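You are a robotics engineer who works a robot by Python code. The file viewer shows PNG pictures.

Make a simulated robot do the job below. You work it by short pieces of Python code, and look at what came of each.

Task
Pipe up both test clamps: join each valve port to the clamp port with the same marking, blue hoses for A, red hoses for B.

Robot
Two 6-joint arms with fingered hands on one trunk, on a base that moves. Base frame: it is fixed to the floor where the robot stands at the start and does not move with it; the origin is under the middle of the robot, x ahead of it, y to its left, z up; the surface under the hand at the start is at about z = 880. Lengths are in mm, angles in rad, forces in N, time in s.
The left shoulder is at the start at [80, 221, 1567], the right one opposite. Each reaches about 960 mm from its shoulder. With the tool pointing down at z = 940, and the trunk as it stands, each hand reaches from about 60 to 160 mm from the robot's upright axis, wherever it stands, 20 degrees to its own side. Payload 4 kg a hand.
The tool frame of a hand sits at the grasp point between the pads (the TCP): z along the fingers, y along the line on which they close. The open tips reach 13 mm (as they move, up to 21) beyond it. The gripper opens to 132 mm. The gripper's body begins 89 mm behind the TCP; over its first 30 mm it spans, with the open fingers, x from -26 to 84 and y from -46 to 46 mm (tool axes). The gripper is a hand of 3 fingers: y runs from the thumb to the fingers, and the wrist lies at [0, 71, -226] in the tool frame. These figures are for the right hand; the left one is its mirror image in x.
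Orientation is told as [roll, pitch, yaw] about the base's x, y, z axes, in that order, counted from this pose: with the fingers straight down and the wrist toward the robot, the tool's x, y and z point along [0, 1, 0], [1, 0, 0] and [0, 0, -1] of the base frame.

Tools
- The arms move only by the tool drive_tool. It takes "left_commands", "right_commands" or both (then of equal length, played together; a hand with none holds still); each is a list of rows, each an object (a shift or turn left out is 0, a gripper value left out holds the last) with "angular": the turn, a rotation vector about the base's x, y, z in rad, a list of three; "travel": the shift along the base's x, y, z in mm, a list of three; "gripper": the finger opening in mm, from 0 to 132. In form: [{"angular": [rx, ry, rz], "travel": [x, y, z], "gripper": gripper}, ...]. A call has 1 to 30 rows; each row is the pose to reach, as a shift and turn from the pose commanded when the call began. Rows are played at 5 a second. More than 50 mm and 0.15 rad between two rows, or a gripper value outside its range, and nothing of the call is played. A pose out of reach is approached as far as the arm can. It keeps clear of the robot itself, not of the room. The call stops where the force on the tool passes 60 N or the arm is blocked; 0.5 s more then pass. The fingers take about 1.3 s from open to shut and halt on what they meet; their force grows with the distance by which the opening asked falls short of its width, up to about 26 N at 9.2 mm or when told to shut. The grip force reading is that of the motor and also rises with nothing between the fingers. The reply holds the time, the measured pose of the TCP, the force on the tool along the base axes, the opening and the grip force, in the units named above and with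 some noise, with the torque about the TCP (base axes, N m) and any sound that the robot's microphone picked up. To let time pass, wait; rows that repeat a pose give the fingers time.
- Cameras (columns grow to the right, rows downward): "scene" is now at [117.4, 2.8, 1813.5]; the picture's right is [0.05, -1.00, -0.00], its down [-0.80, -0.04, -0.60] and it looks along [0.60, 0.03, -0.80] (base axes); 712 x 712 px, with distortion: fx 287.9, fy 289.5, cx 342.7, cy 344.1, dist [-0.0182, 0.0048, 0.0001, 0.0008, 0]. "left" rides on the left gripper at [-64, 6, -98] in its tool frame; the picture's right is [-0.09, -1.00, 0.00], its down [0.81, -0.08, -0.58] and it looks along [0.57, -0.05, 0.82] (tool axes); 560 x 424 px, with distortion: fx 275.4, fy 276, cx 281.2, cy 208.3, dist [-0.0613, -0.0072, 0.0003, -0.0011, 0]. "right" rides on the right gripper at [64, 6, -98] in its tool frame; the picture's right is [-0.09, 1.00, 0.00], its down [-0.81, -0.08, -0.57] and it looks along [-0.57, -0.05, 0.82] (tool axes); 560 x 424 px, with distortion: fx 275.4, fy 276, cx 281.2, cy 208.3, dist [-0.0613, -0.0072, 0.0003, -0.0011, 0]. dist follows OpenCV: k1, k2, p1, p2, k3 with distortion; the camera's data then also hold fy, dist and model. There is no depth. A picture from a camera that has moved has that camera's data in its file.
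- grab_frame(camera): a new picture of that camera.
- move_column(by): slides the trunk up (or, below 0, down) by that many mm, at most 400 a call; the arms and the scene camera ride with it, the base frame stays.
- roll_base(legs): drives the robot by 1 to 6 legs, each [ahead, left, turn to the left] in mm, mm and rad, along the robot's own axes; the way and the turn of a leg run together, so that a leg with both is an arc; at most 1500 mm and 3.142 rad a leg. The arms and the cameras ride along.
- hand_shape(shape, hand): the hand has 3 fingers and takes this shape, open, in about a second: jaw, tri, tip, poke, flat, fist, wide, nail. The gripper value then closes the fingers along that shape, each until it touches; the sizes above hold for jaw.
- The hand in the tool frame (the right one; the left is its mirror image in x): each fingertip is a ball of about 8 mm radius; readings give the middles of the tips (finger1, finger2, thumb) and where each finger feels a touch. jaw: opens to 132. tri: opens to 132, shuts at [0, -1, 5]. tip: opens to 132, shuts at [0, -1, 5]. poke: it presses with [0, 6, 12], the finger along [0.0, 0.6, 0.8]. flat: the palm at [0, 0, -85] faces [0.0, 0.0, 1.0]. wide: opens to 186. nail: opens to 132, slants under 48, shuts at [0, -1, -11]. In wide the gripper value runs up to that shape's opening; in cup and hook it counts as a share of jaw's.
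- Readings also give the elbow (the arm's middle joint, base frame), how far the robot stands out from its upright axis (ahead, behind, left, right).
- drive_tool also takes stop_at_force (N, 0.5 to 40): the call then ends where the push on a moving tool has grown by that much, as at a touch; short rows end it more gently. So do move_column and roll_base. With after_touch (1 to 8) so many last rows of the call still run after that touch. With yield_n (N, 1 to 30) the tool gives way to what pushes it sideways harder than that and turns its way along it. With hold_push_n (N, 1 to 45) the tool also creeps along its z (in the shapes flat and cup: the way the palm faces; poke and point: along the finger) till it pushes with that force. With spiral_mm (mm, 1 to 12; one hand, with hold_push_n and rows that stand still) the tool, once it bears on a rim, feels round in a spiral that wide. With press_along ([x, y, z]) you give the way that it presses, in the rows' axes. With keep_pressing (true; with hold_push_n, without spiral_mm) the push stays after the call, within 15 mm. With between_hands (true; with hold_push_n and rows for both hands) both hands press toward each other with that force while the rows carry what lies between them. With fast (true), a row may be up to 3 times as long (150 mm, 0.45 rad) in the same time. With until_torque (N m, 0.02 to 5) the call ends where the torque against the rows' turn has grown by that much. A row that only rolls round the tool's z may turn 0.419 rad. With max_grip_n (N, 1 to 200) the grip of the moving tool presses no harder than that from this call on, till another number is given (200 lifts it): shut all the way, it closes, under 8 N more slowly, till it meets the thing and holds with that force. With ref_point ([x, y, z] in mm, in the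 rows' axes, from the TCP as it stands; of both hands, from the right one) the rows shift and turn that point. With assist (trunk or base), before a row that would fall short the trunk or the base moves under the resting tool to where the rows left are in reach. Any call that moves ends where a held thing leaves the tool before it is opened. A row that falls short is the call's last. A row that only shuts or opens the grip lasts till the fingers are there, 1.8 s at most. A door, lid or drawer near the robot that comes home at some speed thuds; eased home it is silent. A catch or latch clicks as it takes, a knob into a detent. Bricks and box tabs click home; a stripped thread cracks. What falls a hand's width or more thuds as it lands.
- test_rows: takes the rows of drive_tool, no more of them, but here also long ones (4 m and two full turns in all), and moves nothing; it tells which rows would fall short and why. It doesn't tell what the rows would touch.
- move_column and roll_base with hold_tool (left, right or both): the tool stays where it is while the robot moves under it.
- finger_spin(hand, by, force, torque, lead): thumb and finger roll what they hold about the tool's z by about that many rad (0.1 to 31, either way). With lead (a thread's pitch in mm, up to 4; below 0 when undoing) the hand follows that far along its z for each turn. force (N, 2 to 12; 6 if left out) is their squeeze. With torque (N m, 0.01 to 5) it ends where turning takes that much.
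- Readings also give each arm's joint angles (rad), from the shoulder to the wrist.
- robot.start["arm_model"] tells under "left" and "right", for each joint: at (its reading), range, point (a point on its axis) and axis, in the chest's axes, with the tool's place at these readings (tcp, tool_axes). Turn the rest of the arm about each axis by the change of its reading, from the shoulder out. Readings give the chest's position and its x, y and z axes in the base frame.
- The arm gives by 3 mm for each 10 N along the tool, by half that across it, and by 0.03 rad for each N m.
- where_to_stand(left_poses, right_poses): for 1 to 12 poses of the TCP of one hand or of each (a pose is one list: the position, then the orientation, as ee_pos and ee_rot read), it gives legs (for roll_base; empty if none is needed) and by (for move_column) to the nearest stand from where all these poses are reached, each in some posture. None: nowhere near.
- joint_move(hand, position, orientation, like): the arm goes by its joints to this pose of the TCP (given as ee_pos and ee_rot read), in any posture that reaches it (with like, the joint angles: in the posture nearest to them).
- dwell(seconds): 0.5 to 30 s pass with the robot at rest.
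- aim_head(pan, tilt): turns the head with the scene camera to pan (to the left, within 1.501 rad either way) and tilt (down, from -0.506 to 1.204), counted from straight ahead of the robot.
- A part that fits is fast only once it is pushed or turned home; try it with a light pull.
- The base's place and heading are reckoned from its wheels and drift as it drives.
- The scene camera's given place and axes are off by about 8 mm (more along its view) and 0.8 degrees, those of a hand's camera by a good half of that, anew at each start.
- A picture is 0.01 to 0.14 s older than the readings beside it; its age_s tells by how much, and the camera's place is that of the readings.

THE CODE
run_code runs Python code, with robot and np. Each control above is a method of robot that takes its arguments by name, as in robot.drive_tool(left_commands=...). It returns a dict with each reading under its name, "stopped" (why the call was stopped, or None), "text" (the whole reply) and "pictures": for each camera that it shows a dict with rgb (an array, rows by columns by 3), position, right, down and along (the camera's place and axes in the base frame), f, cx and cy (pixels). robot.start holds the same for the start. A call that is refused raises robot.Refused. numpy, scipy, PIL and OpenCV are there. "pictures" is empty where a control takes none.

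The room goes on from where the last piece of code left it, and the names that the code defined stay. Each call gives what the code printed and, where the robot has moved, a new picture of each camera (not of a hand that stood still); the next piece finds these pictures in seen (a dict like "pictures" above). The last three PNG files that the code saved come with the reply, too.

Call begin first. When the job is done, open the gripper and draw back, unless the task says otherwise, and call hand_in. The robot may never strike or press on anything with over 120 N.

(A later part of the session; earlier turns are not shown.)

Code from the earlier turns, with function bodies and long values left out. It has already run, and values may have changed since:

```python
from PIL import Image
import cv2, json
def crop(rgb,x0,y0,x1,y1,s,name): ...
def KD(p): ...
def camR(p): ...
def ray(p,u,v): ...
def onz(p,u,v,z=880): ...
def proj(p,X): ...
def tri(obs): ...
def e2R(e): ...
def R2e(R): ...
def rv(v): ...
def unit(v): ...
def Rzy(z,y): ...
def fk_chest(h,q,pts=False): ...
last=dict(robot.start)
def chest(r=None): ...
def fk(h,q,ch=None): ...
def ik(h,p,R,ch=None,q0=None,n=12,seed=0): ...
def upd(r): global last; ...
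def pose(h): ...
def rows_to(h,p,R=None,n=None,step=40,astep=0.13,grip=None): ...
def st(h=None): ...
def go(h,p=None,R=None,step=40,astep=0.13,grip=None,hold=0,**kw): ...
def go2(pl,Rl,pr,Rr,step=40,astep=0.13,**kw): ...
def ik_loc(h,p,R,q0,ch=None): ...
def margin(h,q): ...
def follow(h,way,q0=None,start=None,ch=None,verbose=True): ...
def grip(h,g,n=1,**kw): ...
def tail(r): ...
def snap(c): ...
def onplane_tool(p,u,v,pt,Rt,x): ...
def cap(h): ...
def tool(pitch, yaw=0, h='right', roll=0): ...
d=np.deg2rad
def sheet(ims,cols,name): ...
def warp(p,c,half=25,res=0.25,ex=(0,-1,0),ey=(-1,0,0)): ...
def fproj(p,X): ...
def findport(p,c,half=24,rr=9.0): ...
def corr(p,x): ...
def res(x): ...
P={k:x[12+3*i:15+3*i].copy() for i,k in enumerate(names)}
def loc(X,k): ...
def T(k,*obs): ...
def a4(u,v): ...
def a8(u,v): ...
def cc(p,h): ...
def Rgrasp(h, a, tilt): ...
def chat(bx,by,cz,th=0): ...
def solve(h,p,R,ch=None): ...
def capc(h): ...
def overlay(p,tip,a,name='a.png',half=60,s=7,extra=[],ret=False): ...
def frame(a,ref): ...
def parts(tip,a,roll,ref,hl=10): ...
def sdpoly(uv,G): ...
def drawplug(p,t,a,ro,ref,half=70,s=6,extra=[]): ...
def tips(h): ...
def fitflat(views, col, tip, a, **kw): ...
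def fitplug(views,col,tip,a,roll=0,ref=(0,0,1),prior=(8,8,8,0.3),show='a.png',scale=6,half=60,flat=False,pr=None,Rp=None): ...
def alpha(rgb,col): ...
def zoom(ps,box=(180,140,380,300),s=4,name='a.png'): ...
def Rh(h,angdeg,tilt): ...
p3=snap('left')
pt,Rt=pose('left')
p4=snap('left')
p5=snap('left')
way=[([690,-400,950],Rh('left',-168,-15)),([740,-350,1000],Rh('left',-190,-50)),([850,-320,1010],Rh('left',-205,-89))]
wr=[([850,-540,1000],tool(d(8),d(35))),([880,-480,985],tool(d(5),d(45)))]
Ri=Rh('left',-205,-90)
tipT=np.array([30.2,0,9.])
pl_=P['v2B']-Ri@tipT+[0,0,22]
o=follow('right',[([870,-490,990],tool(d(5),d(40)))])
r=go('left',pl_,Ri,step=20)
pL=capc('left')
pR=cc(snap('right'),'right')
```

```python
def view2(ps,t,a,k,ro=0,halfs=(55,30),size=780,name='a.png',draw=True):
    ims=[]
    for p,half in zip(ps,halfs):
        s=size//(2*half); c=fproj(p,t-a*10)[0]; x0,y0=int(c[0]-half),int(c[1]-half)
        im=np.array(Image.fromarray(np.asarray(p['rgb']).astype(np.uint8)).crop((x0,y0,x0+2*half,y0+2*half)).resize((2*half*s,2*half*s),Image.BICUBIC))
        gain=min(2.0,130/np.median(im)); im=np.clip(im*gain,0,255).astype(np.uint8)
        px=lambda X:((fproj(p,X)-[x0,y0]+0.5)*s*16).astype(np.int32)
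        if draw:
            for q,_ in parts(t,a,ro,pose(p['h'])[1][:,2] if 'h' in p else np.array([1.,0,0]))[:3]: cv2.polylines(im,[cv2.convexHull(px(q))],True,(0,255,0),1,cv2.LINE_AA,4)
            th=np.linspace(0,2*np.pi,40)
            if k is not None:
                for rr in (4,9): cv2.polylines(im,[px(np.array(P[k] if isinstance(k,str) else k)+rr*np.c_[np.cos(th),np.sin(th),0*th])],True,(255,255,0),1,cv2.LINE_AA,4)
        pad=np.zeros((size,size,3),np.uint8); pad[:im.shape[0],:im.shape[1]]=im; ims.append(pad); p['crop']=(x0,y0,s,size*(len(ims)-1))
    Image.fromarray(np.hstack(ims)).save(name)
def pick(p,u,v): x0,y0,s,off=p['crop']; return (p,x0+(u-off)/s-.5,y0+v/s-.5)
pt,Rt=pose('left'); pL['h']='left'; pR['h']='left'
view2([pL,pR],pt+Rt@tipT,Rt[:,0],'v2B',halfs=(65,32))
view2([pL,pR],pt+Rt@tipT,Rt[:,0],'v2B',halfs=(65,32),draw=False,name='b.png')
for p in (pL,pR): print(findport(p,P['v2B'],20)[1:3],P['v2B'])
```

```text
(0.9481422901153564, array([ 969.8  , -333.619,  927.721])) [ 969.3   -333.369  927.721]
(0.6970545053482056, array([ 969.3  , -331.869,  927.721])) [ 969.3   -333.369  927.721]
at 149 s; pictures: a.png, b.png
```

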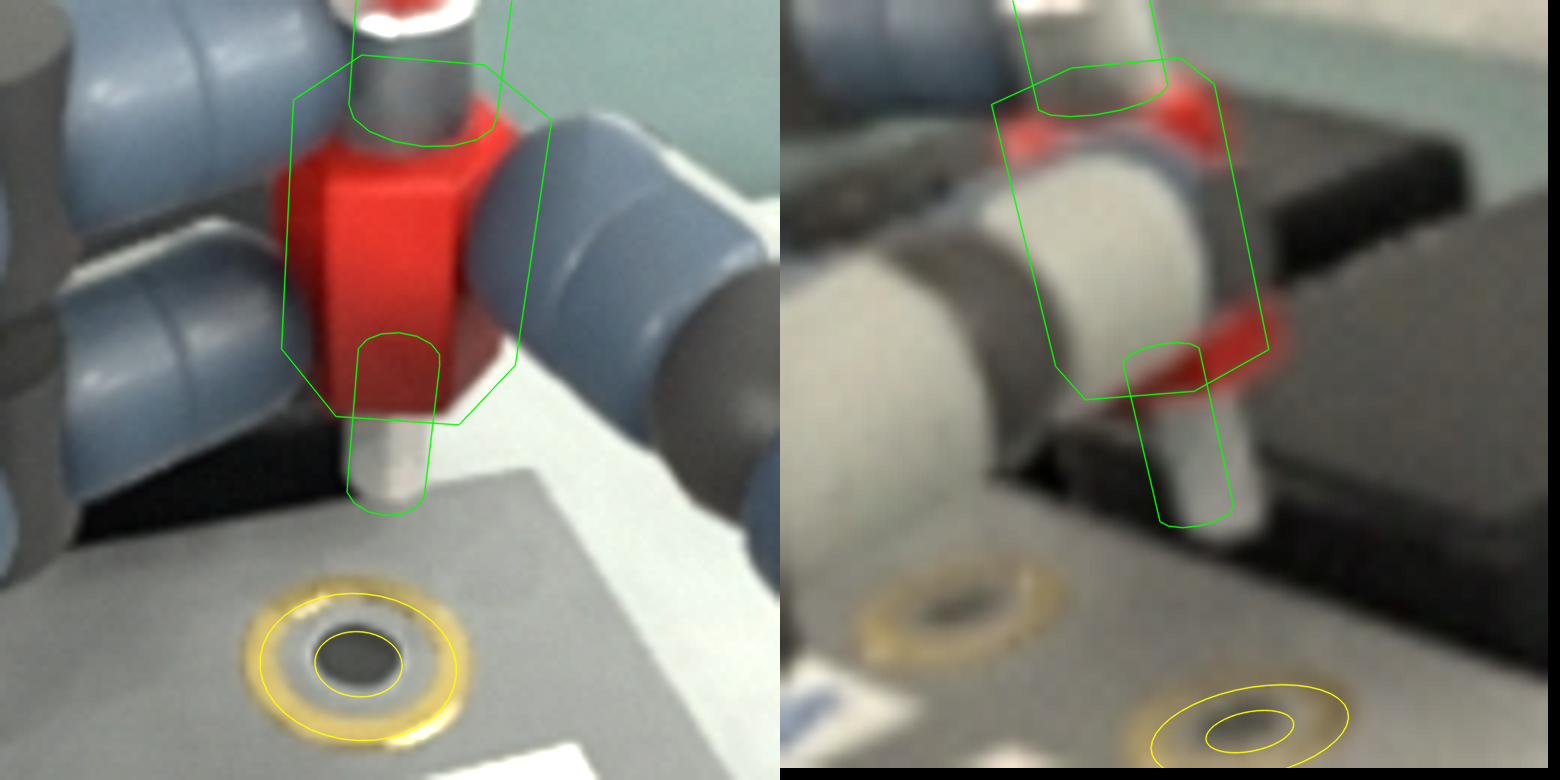

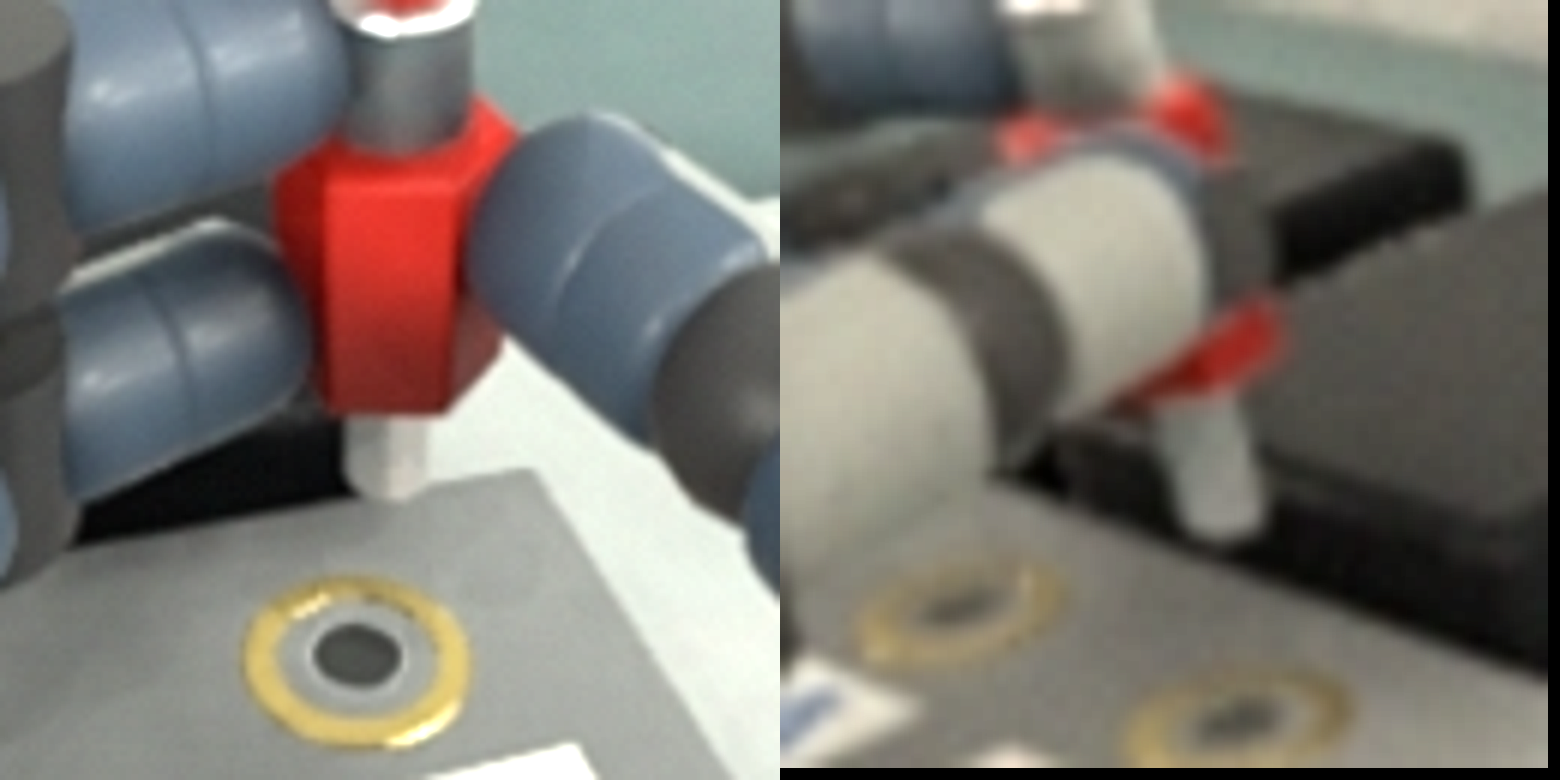

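```python
def anchor(p,k,uv=None):
    # shift the camera so that the port is seen where it is believed to be
    if uv is None: uv,sc,X,_=findport(p,P[k],20)
    o,dd=ray(p,*uv); v=P[k]-o; sh=v-dd*(v@dd); q=dict(p); q['position']=o+sh; return q
qL,qR=anchor(pL,'v2B'),anchor(pR,'v2B')
tp,e1=tri([pick(qL,385,481),pick(qR,1224,530)]); fb,e2=tri([pick(qL,407,120),pick(qR,1092,112)])
ax=unit(tp-fb); print(tp-P['v2B'],e1,fb-P['v2B'],e2,np.linalg.norm(tp-fb),ax,'tool',Rt.T@(tp-pt),Rt.T@ax)
Fh=fitplug([qL],'red',tp,ax,ref=Rt[:,2],prior=(.3,.3,.3,0.2),show=None); print(Fh, Rt.T@Fh[1])
view2([qL,qR],tp,ax,'v2B',ro=Fh[2],halfs=(78,39))
```

```text
[ 1.982 -2.041 18.897] [0.3, 0.3] [-0.165  0.114 55.471] [0.3, 0.3] 36.699967647279706 [ 0.058 -0.059 -0.997] tool [32.948 -0.108 12.114] [ 0.996 -0.03   0.081]
(array([ 973.516, -335.901,  947.378]), array([ 0.074, -0.085, -0.994]), np.float64(0.06420158544797967), 0.15104074085158464) [ 0.993 -0.047  0.105]
at 149 s; pictures: a.png
```

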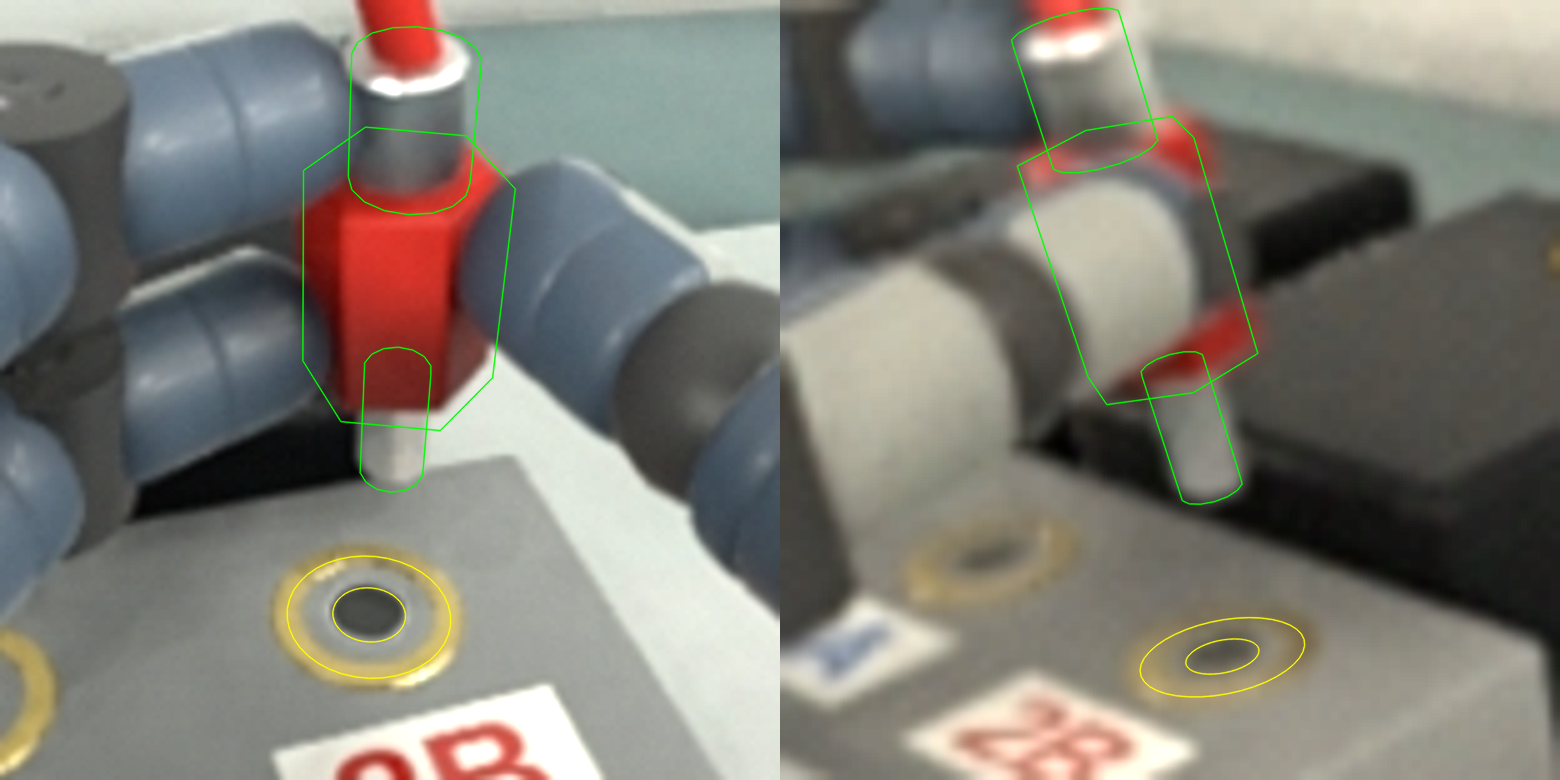

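```python
LS,LB,LF=15.0,36.8,48.5
def parts(tip,a,roll,ref,hl=10):
    u,v=frame(a,ref); out=[]
    for s0,s1,r,n,col in [(0,LS,3.5,14,0),(LS,LB,9.24,6,1),(LB,LF,5.3,16,0),(LF,LF+hl,3.1,12,1)]:
        th=np.arange(n)*2*np.pi/n+(roll+np.pi/6 if n==6 else 0)
        out.append((np.vstack([tip-a*ss+r*(np.outer(np.cos(th),u)+np.outer(np.sin(th),v)) for ss in(s0,s1)]),col))
    return out
def align(h,tp,ax,target,step=6):
    pt,Rt=pose(h); w=np.cross(ax,[0,0,-1.]); w=unit(w)*np.arcsin(np.linalg.norm(w)) if np.linalg.norm(w)>1e-6 else np.zeros(3)
    Q=rv(w); pn=np.array(target)-Q@(tp-pt); return go(h,pn,Q@Rt,step=step,astep=0.04)
r=align('left',tp,ax,P['v2B']+[0,0,4])
pL=capc('left'); pR=cc(snap('right'),'right'); st('left'); pL['h']=pR['h']='left'
qL,qR=anchor(pL,'v2B'),anchor(pR,'v2B'); print(qL['position']-pL['position'],qR['position']-pR['position'])
view2([qL,qR],P['v2B']+[0,0,4],np.array([0,0,-1.]),'v2B',halfs=(78,39))
view2([qL,qR],P['v2B']+[0,0,4],np.array([0,0,-1.]),'v2B',halfs=(78,39),draw=False,name='b.png')
```

```text
>> None | left_touch: [[-11.6, 5.8, 6.1], [10.7, 7.8, 8.3], [-0.4, -9.5, 6.9]]
left pos [ 961.7 -330.   965.9] rot [-1.488 -0.024  1.136] F [0.0, -0.3, -0.1] T [0.02, -0.01, -0.02] gap 10.5 gf 12.2 q [-0.36, 0.492, 0.0, 0.888, 1.653, -0.78, -0.161]
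[-0.697  0.232 -0.681] [ 0.553 -0.695 -0.465]
at 152 s; pictures: scene, left, a.png, b.png
```

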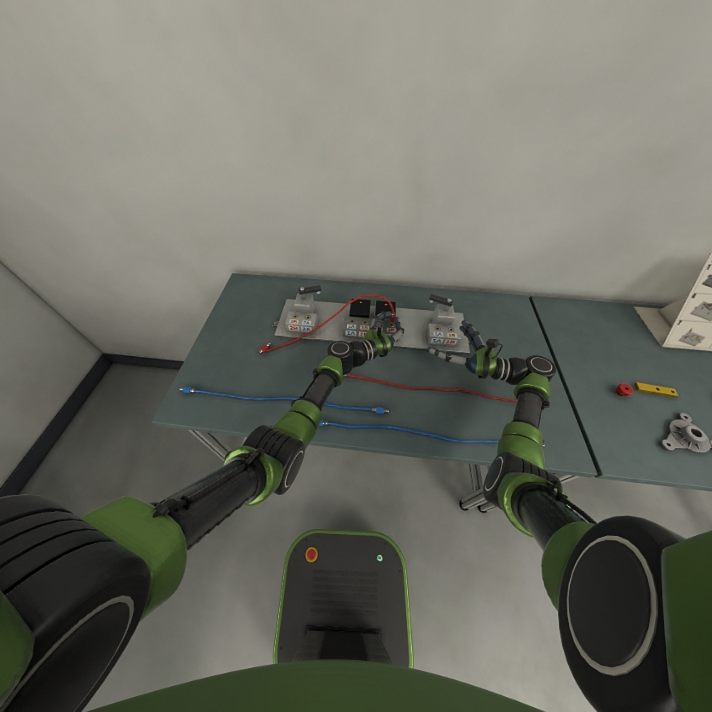

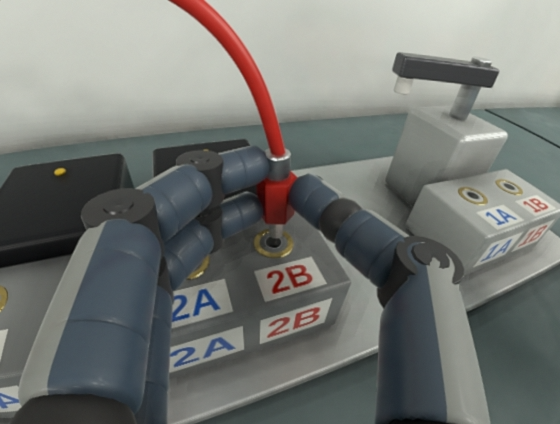

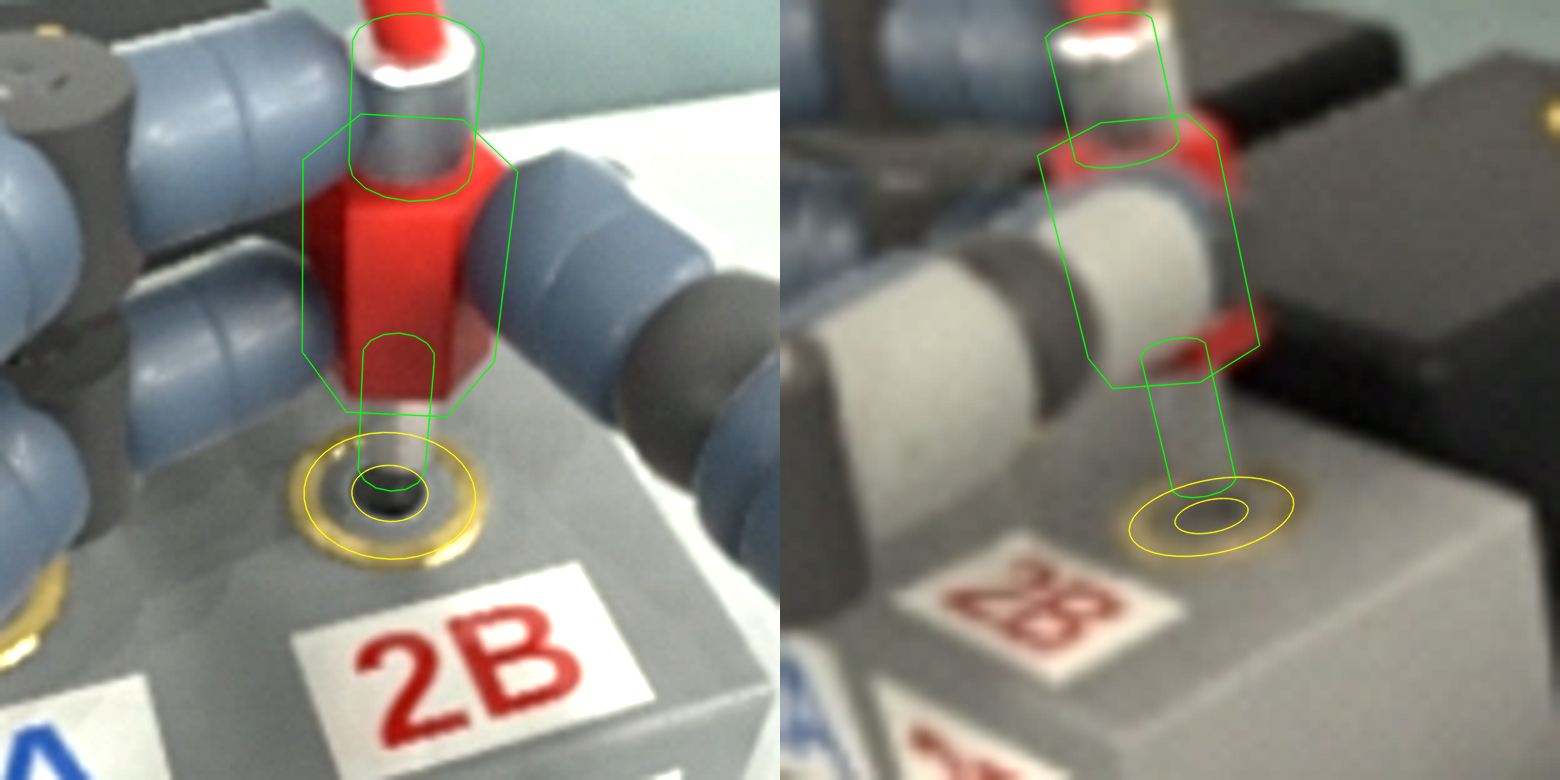

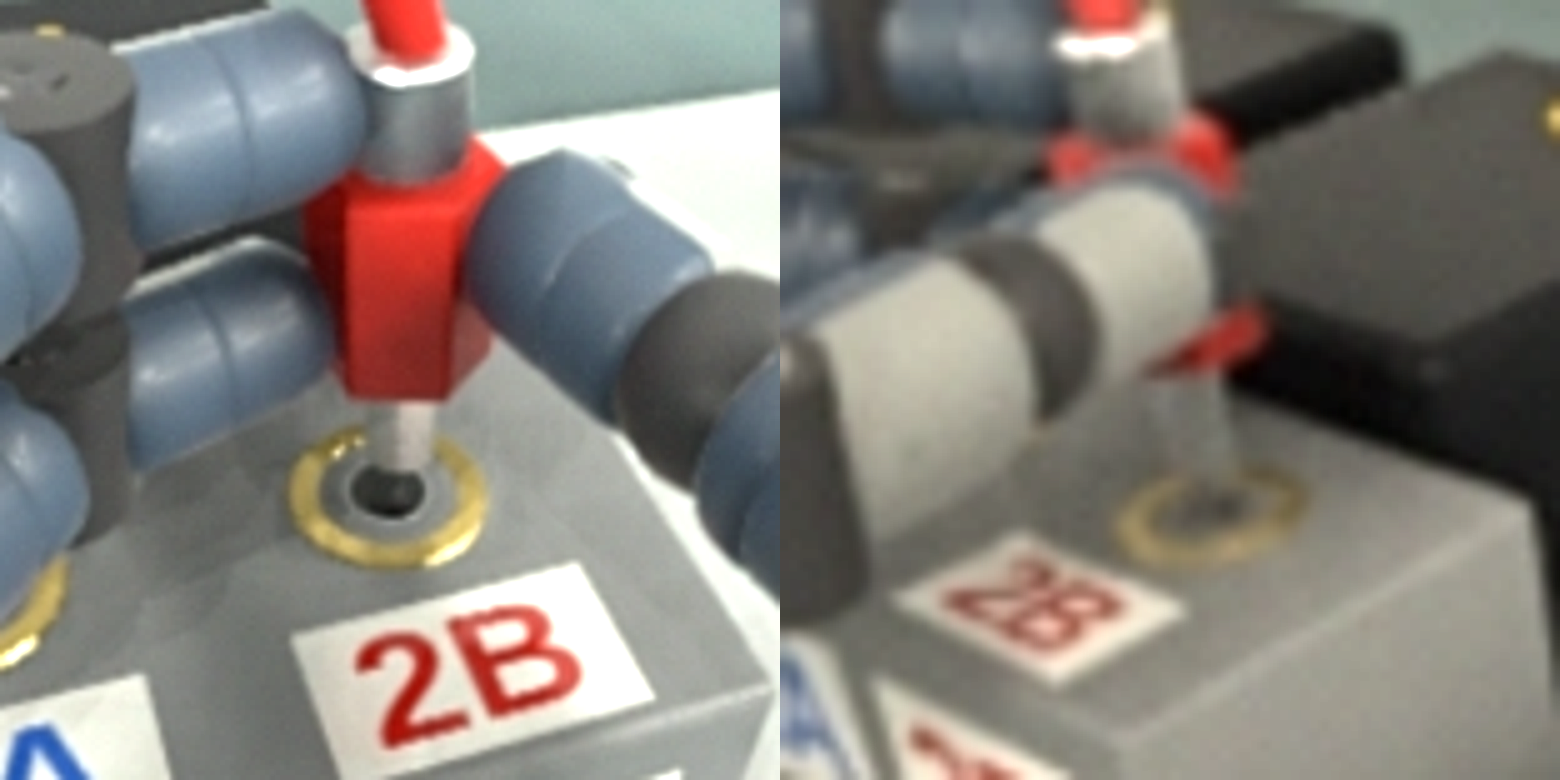

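```python
def rel(h,dv,n=1,hold=0,ang=(0,0,0),**kw):
    dv=np.array(dv,float); rows=[{'travel':(dv*i/n).tolist(),'angular':(np.array(ang)*i/n).tolist()} for i in range(1,n+1)]; rows+=[rows[-1]]*hold
    r=upd(robot.drive_tool(**{h+'_commands':rows},**kw)); return r
def brief(h,r):
    print(np.array(last[h+'_ee_pos']),'F',r.get(h+'_mean force',last[h+'_contact_force']),'gap',last[h+'_finger_gap'],'gf',last[h+'_grip_force'],'touch',r.get(h+'_touch'),'|',(r['stopped'] or '')[:70],[ (k,v) for k,v in r.items() if 'sound' in k or 'heard' in k])
pt,Rt=pose('left'); r=rel('left',Rt@[0,0.7,-0.4]); brief('left',r)
r=rel('left',[0,0,-13],n=13,stop_at_force=4); brief('left',r); print(r['text'][-400:])
pL=capc('left'); pR=cc(snap('right'),'right')
view2([pL,pR],P['v2B']+[0,0,0],np.array([0,0,-1.]),'v2B',halfs=(78,39),draw=False)
```

```text
[ 961.9 -329.4  965.7] F [1.0, -0.9, -1.0] gap 10.5 gf 12.1 touch [[-11.8, 6.3, 6.0], [11.6, 7.4, 8.4], [-0.4, -8.7, 6.5]] |  []
[ 961.9 -329.1  954.5] F [-0.1, 0.9, 0.5] gap 10.9 gf 12.5 touch [[-12.4, 4.9, 6.8], [11.2, 7.8, 7.7], [-0.4, -8.8, 7.1]] | stopped in row 13 (left hand): the force on the tool changed by as muc []
bot x, y, heading: [196.9, -206.4, 0.006]
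stands out: [782.0, 290.0, 311.0, 533.0]
chest position: [203.1, -207.1, 1402.9]
chest axes: [[1.0, 0.0053, -0.0031], [-0.0053, 1.0, 0.0011], [0.0031, -0.0011, 1.0]]
head pan, tilt: [0.049, 0.922]
stopped in row 13 (left hand): the force on the tool changed by as much as was asked; the commanded pose now lies on the row's line, as far along as the tool got
at 156 s; pictures: scene, left, a.png
```

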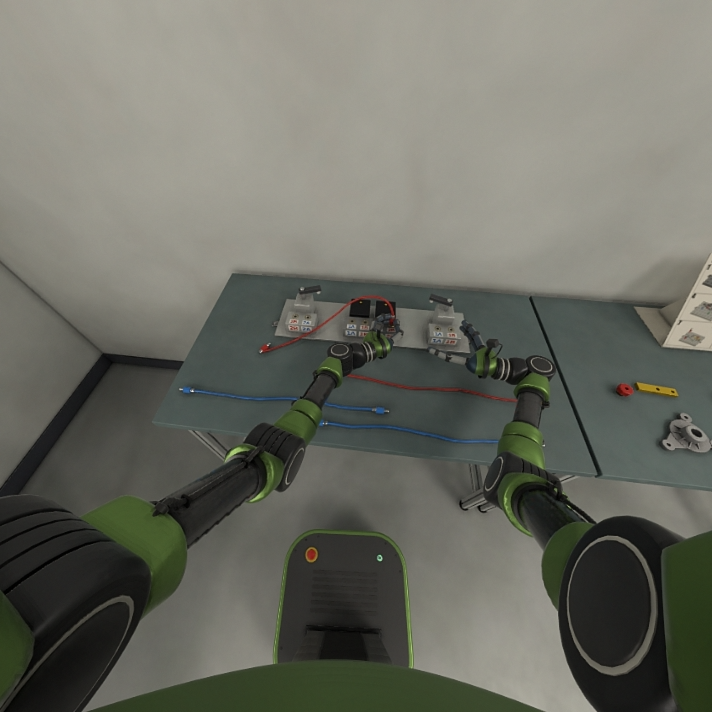

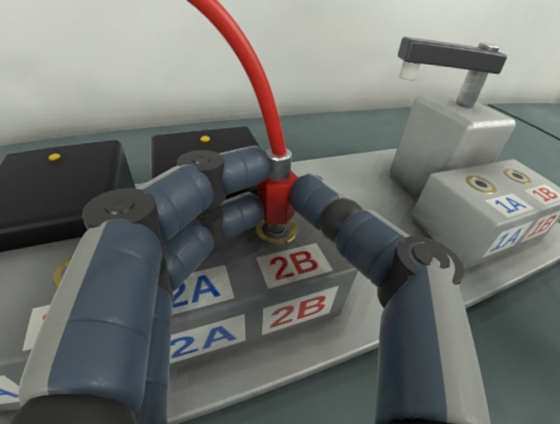

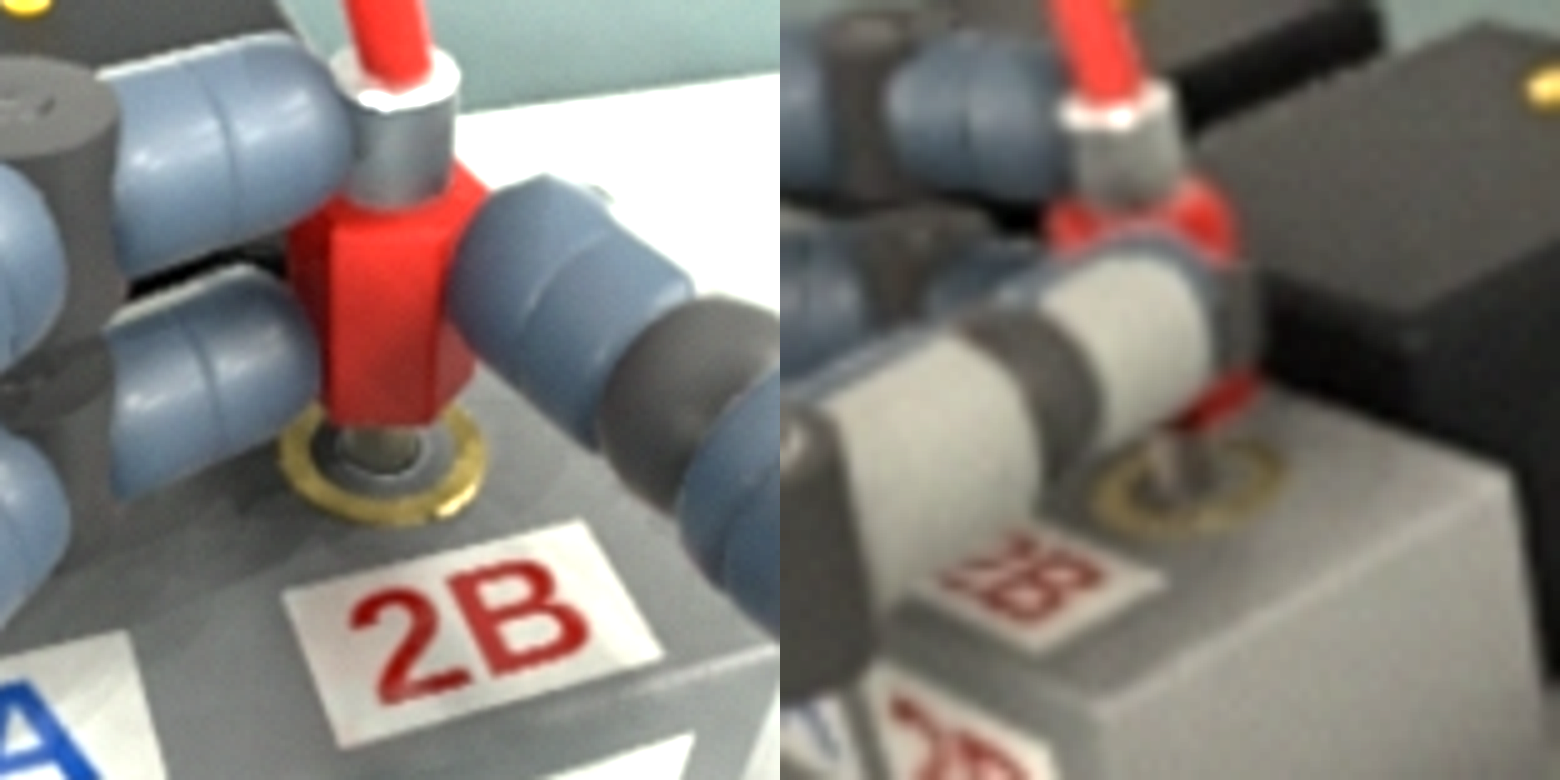

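```python
for i in range(8):
    r=rel('left',[0,0,-1.2],hold=2); brief('left',r)
    L=[l for l in r['text'].split('\n') if 'sound' in l.lower() or 'click' in l.lower() or 'heard' in l.lower()]
    if L: print(L)
    if r['left_mean force'][2]>15 or r['stopped']: break
pL=capc('left'); pR=cc(snap('right'),'right')
view2([pL,pR],P['v2B']+[0,0,0],np.array([0,0,-1.]),'v2B',halfs=(78,39),draw=False)
```

```text
[ 962.  -329.2  954.3] F [-0.39, 1.0, 1.09] gap 10.9 gf 12.4 touch [[-12.4, 5.4, 5.1], [10.2, 6.4, 8.6], [0.4, -8.5, 7.0]] |  []
[ 962.1 -329.2  954.1] F [-0.65, 1.14, 3.95] gap 11.0 gf 12.4 touch [[-10.9, 4.5, 5.2], [10.3, 6.8, 8.5], [0.3, -8.5, 6.8]] |  []
[ 962.2 -329.5  952.2] F [-0.07, 0.94, 3.44] gap 11.0 gf 12.0 touch [[-10.8, 4.9, 5.8], [10.5, 7.9, 7.7], [0.6, -9.0, 7.3]] |  []
[ 962.3 -329.5  951.9] F [-0.11, 0.64, 4.03] gap 10.9 gf 12.1 touch [[-11.5, 5.5, 5.3], [10.5, 7.5, 7.6], [-0.9, -8.9, 7.2]] |  []
[ 961.8 -329.6  951.2] F [-0.61, 0.73, 5.44] gap 10.8 gf 11.7 touch [[-10.9, 5.9, 5.7], [11.7, 6.8, 8.0], [0.1, -9.5, 7.5]] |  []
[ 961.9 -329.7  950.8] F [-1.04, 1.14, 6.47] gap 11.0 gf 11.7 touch [[-11.1, 4.8, 5.8], [10.5, 6.6, 7.8], [-0.7, -9.5, 7.3]] |  []
[ 961.3 -329.4  950.4] F [-1.3, 1.59, 7.96] gap 11.3 gf 11.8 touch [[-10.6, 5.4, 5.9], [11.6, 6.6, 7.9], [0.2, -9.4, 7.0]] |  []
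[ 961.4 -329.5  950.3] F [-1.6, 1.16, 8.43] gap 11.3 gf 12.6 touch [[-11.2, 5.5, 6.1], [10.8, 7.2, 8.3], [-0.1, -9.0, 7.0]] |  []
at 162 s; pictures: scene, left, a.png
```

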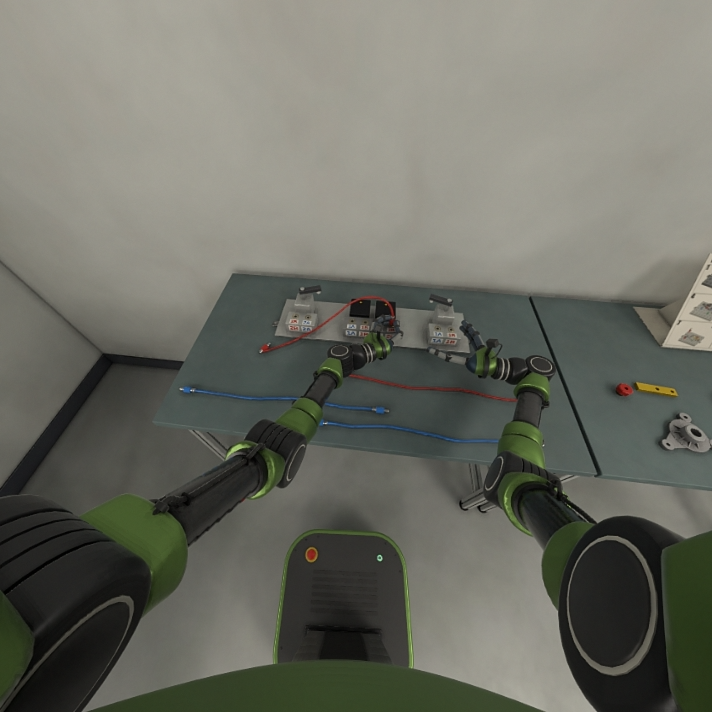

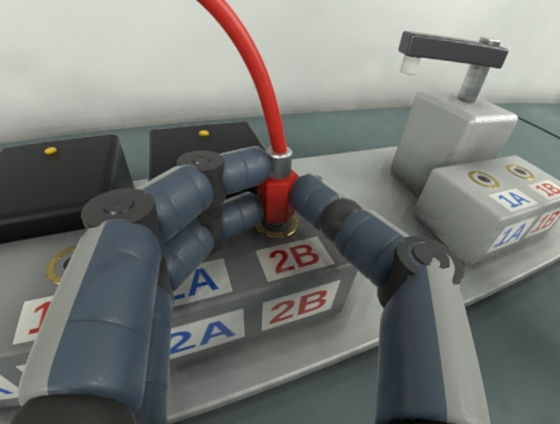

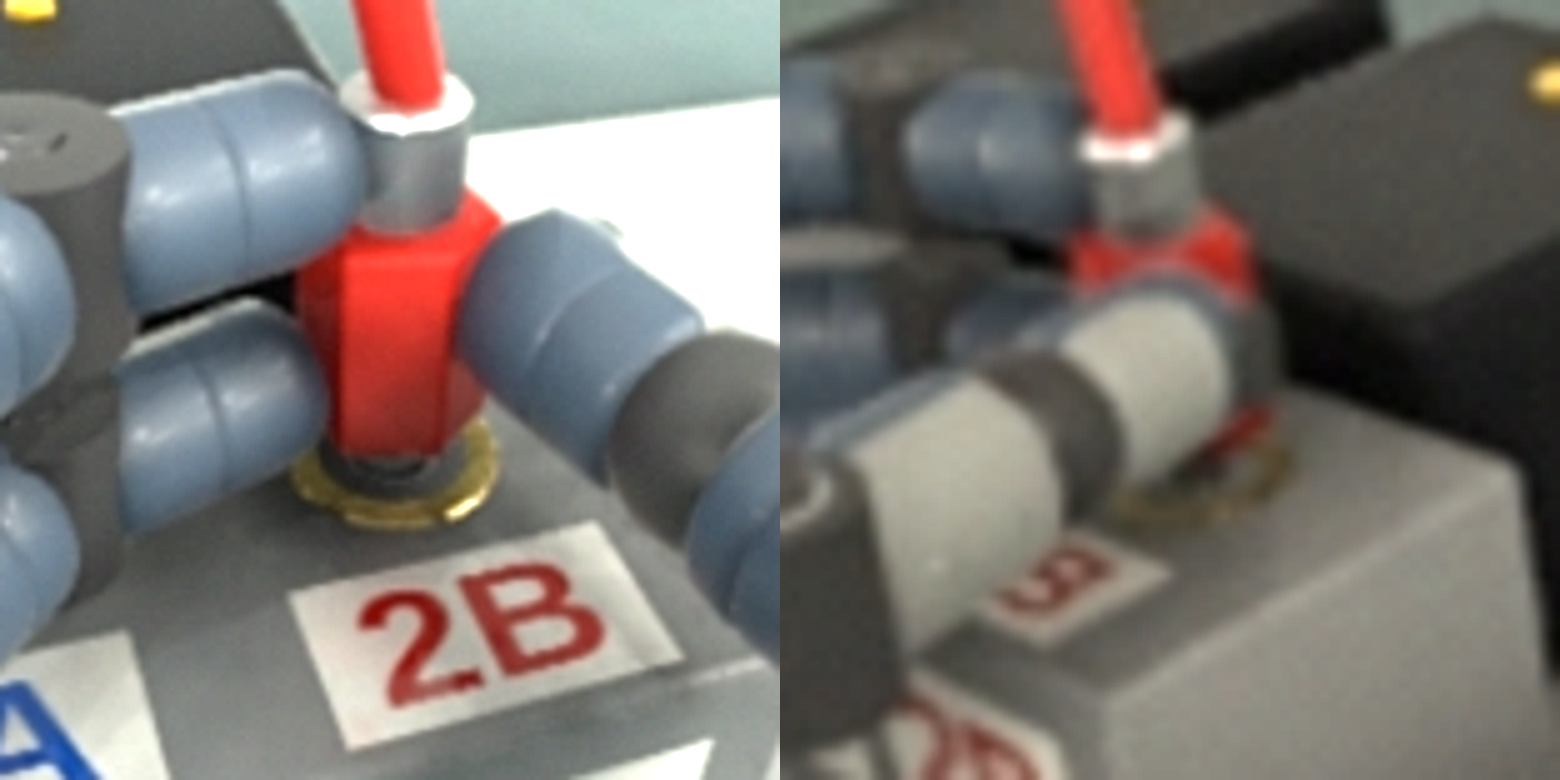

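```python
def extra(r):
    L=[l for l in r['text'].split('\n') if any(w in l.lower() for w in ('sound','click','heard','thud','microphone'))]
    if L: print('   SOUND',L)
    return L
for i in range(8):
    r=rel('left',[0,0,-1.5],hold=2); brief('left',r); print('    rot',last['left_ee_rot'],last['left_wrist_torque'])
    if extra(r) or r['left_mean force'][2]>20 or r['stopped']: break
pL=capc('left'); pR=cc(snap('right'),'right')
view2([pL,pR],P['v2B']+[0,0,0],np.array([0,0,-1.]),'v2B',halfs=(78,39),draw=False)
```

```text
[ 961.3 -329.3  950. ] F [-2.34, 0.7, 10.23] gap 11.3 gf 12.1 touch [[-10.7, 4.4, 5.4], [10.7, 6.7, 7.8], [-0.3, -8.6, 7.0]] |  []
    rot [-1.498, -0.026, 1.136] [-0.02, -0.06, -0.03]
[ 961.3 -329.5  949.7] F [-2.29, 1.09, 11.57] gap 11.4 gf 12.0 touch [[-10.2, 5.4, 6.2], [11.6, 7.6, 7.7], [-0.5, -9.3, 7.2]] |  []
    rot [-1.5, -0.026, 1.136] [-0.05, -0.05, 0.01]
[ 963.  -329.7  949.1] F [-3.4, 2.24, 13.53] gap 11.3 gf 12.4 touch [[-9.7, 5.9, 5.5], [12.0, 8.6, 7.6], [0.2, -9.4, 7.3]] |  []
    rot [-1.502, -0.026, 1.137] [0.0, -0.05, -0.03]
[ 962.6 -329.4  948.6] F [-3.58, 1.44, 15.21] gap 10.5 gf 11.8 touch [[-9.9, 6.4, 5.7], [11.6, 8.1, 7.4], [-0.6, -9.0, 6.6]] |  []
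    rot [-1.506, -0.028, 1.136] [-0.02, -0.09, -0.01]
[ 961.3 -330.3  948.3] F [-3.9, 2.09, 16.55] gap 10.5 gf 11.8 touch [[-8.8, 7.0, 5.9], [12.1, 7.8, 6.5], [-0.8, -8.5, 7.3]] |  []
    rot [-1.506, -0.029, 1.136] [0.01, -0.08, -0.01]
[ 961.3 -330.2  947.9] F [-4.75, 1.46, 19.59] gap 11.1 gf 12.2 touch [[-9.5, 7.7, 5.7], [13.3, 7.3, 7.1], [0.1, -8.6, 6.5]] |  []
    rot [-1.511, -0.029, 1.134] [0.01, -0.14, 0.02]
[ 961.8 -330.   947.5] F [-5.72, 1.91, 21.37] gap 11.1 gf 12.0 touch [[-8.7, 6.4, 5.8], [14.4, 8.8, 6.4], [0.1, -8.0, 6.7]] |  []
    rot [-1.51, -0.032, 1.135] [0.18, -0.13, 0.05]
at 168 s; pictures: scene, left, a.png
```

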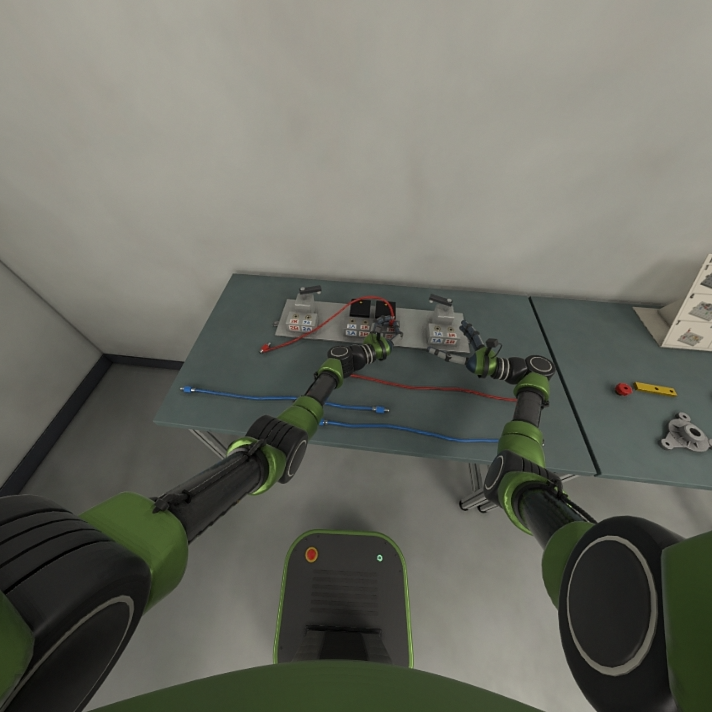

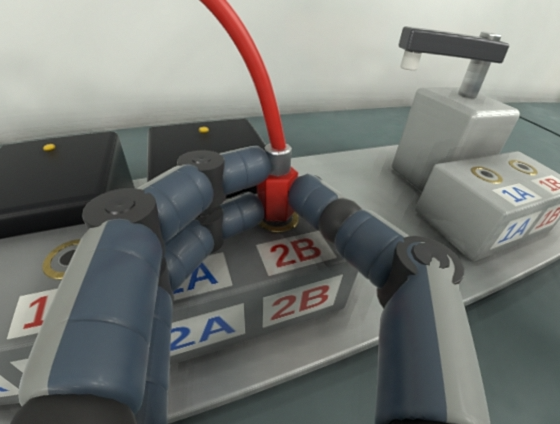

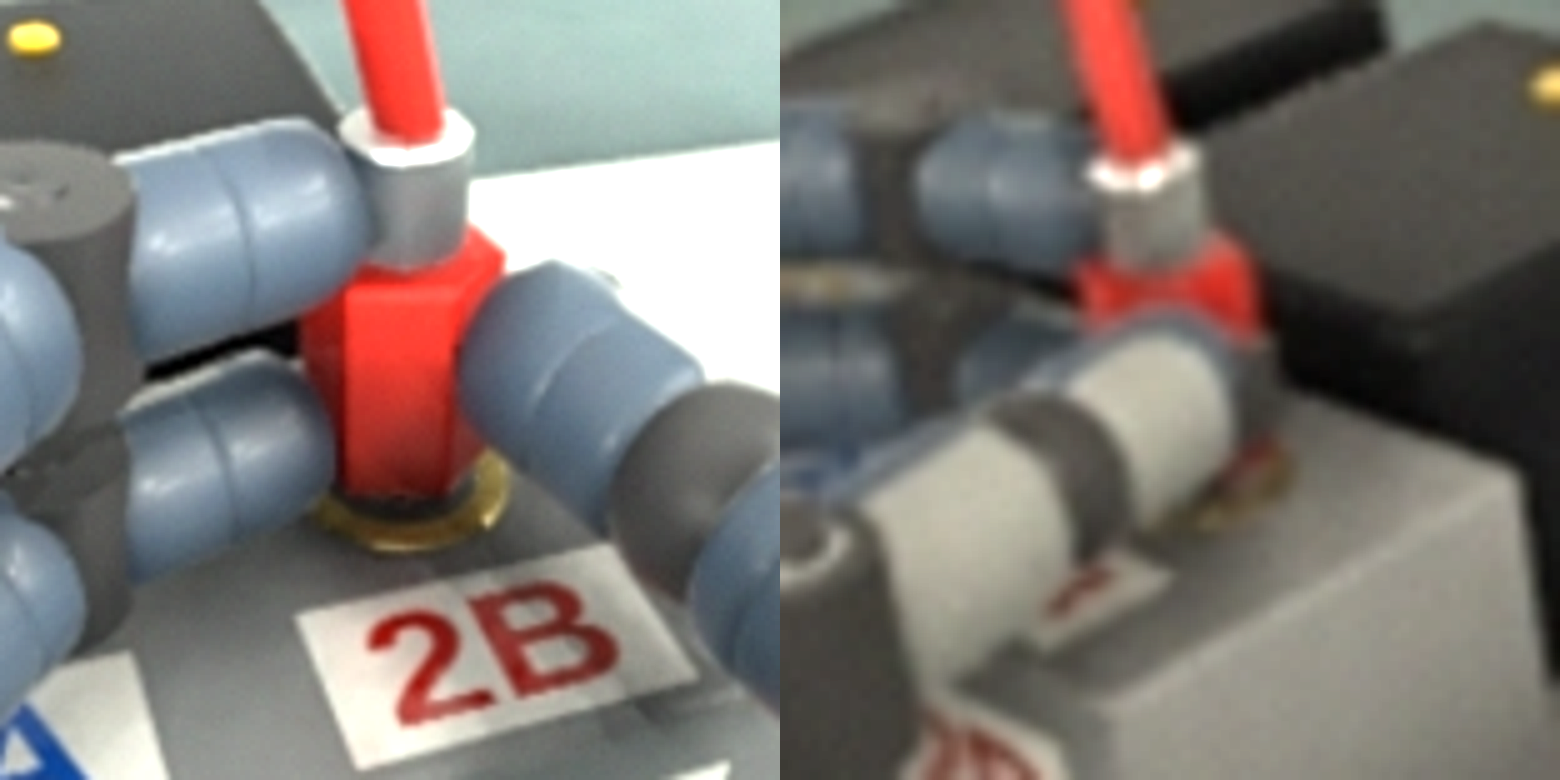

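```python
for i in range(9):
    r=rel('left',[-0.15,0.05,2.2],hold=2); brief('left',r); extra(r)
    if r['left_mean force'][2]<1.0 or r['stopped']: break
pL=capc('left'); pR=cc(snap('right'),'right')
view2([pL,pR],P['v2B']+[0,0,0],np.array([0,0,-1.]),'v2B',halfs=(78,39),draw=False)
```

```text
[ 961.8 -330.   947.6] F [-5.49, 1.72, 18.85] gap 11.1 gf 12.1 touch [[-9.3, 7.1, 6.2], [14.2, 9.1, 6.0], [0.3, -7.7, 6.7]] |  []
[ 961.8 -330.   947.7] F [-4.44, 1.78, 14.32] gap 11.1 gf 12.2 touch [[-9.9, 7.0, 6.4], [14.0, 9.1, 7.0], [0.3, -8.1, 7.1]] |  []
[ 961.7 -329.9  947.9] F [-3.17, 0.74, 11.03] gap 11.1 gf 12.2 touch [[-8.8, 6.3, 6.1], [13.7, 9.2, 7.1], [-1.0, -7.6, 6.4]] |  []
[ 960.6 -330.   946.8] F [-1.78, -0.23, 7.91] gap 11.1 gf 12.0 touch [[-10.2, 6.2, 6.3], [13.1, 10.1, 6.0], [0.8, -7.9, 7.6]] |  []
[ 960.5 -329.9  947. ] F [-1.57, -0.82, 3.88] gap 11.1 gf 12.0 touch [[-10.2, 5.8, 5.6], [13.0, 7.7, 7.0], [-0.6, -8.3, 7.0]] |  []
[ 960.3 -329.7  947.2] F [-0.98, -1.68, 0.46] gap 11.1 gf 12.1 touch [[-10.4, 5.5, 6.4], [13.1, 7.3, 6.6], [-0.2, -7.6, 7.2]] |  []
at 173 s; pictures: scene, a.png
```

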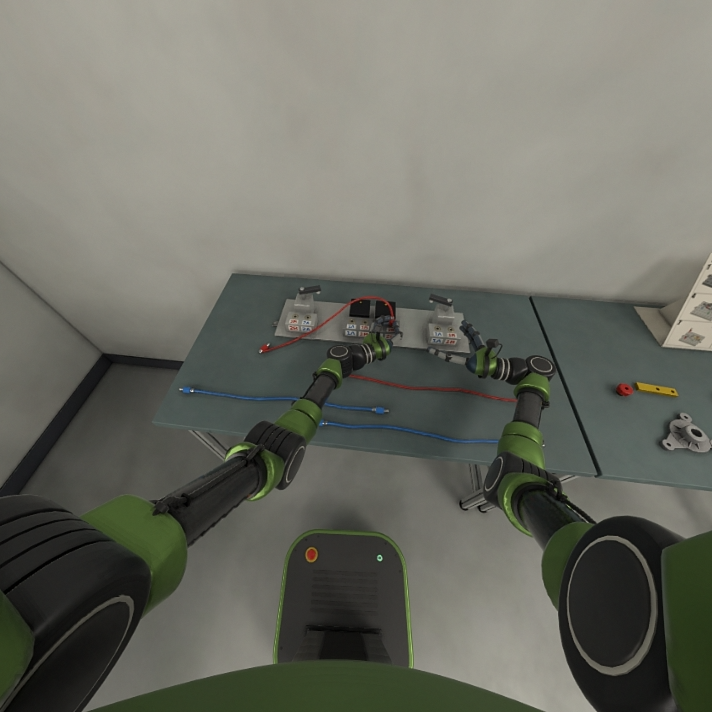

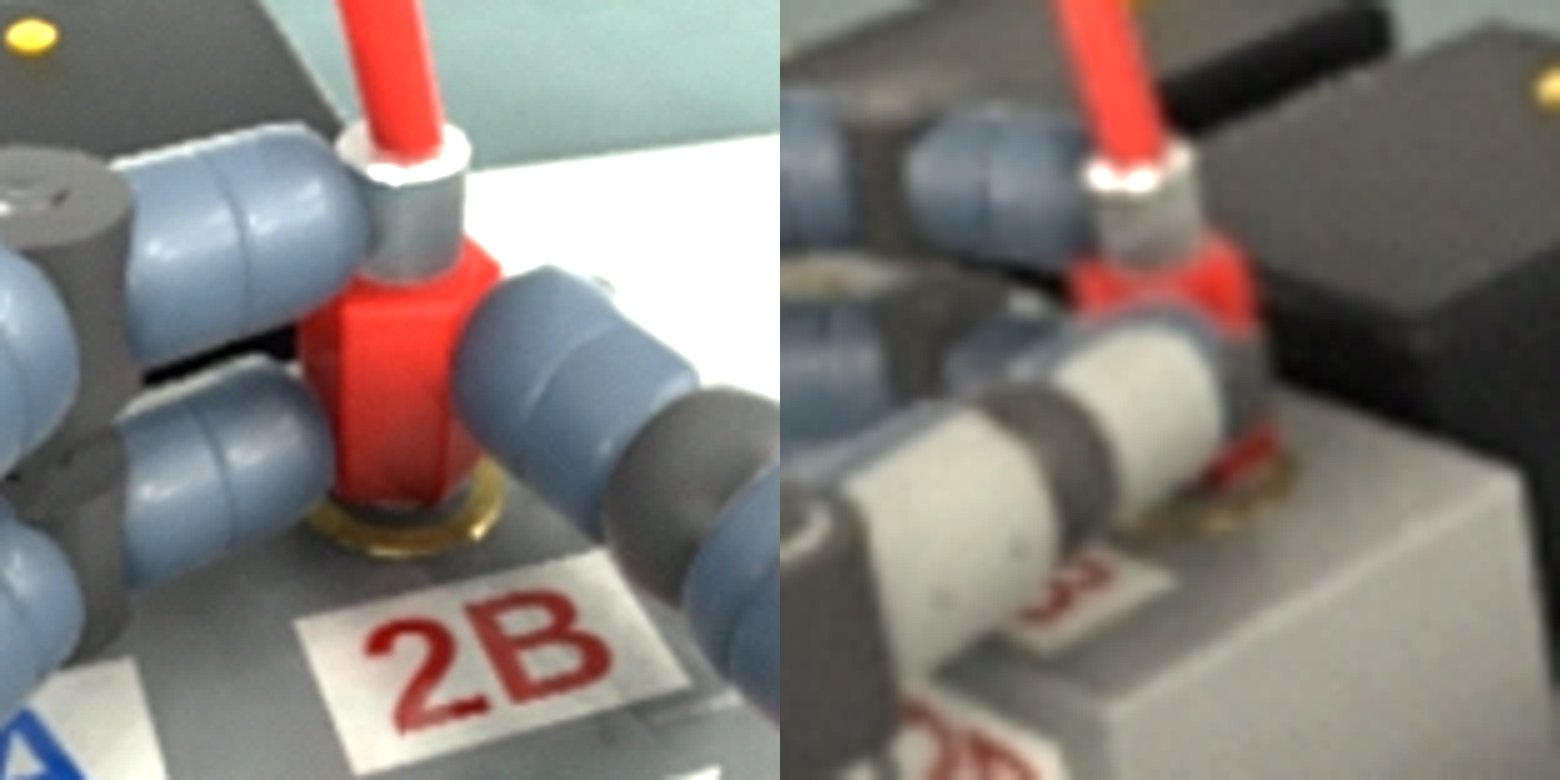

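```python
r=upd(robot.drive_tool(left_commands=[{'gripper':g_} for g_ in (14,20,26,32,36)])); brief('left',r); extra(r)
pt,Rt=pose('left'); PIN=(pt.copy(),Rt.copy())
r=rel('left',[0,0,6],n=2); r=rel('left',-Rt[:,2]*[1,1,0]*45,n=3); brief('left',r)
pL=capc('left'); pR=cc(snap('right'),'right')
view2([pL,pR],P['v2B']+[0,0,-12],np.array([0,0,-1.]),'v2B',halfs=(60,39),draw=True)
view2([pL,pR],P['v2B']+[0,0,0],np.array([0,0,-1.]),'v2B',halfs=(48,30),draw=False,name='b.png')
```

```text
[ 961.5 -329.7  948.5] F [-0.47, -0.42, -0.18] gap 36.4 gf 0.0 touch [None, [19.4, 26.8, 5.7], None] |  []
[ 920.8 -309.9  956.2] F [-0.3, 0.2, 0.3] gap 36.7 gf 0.2 touch None |  []
at 177 s; pictures: scene, left, a.png, b.png
```

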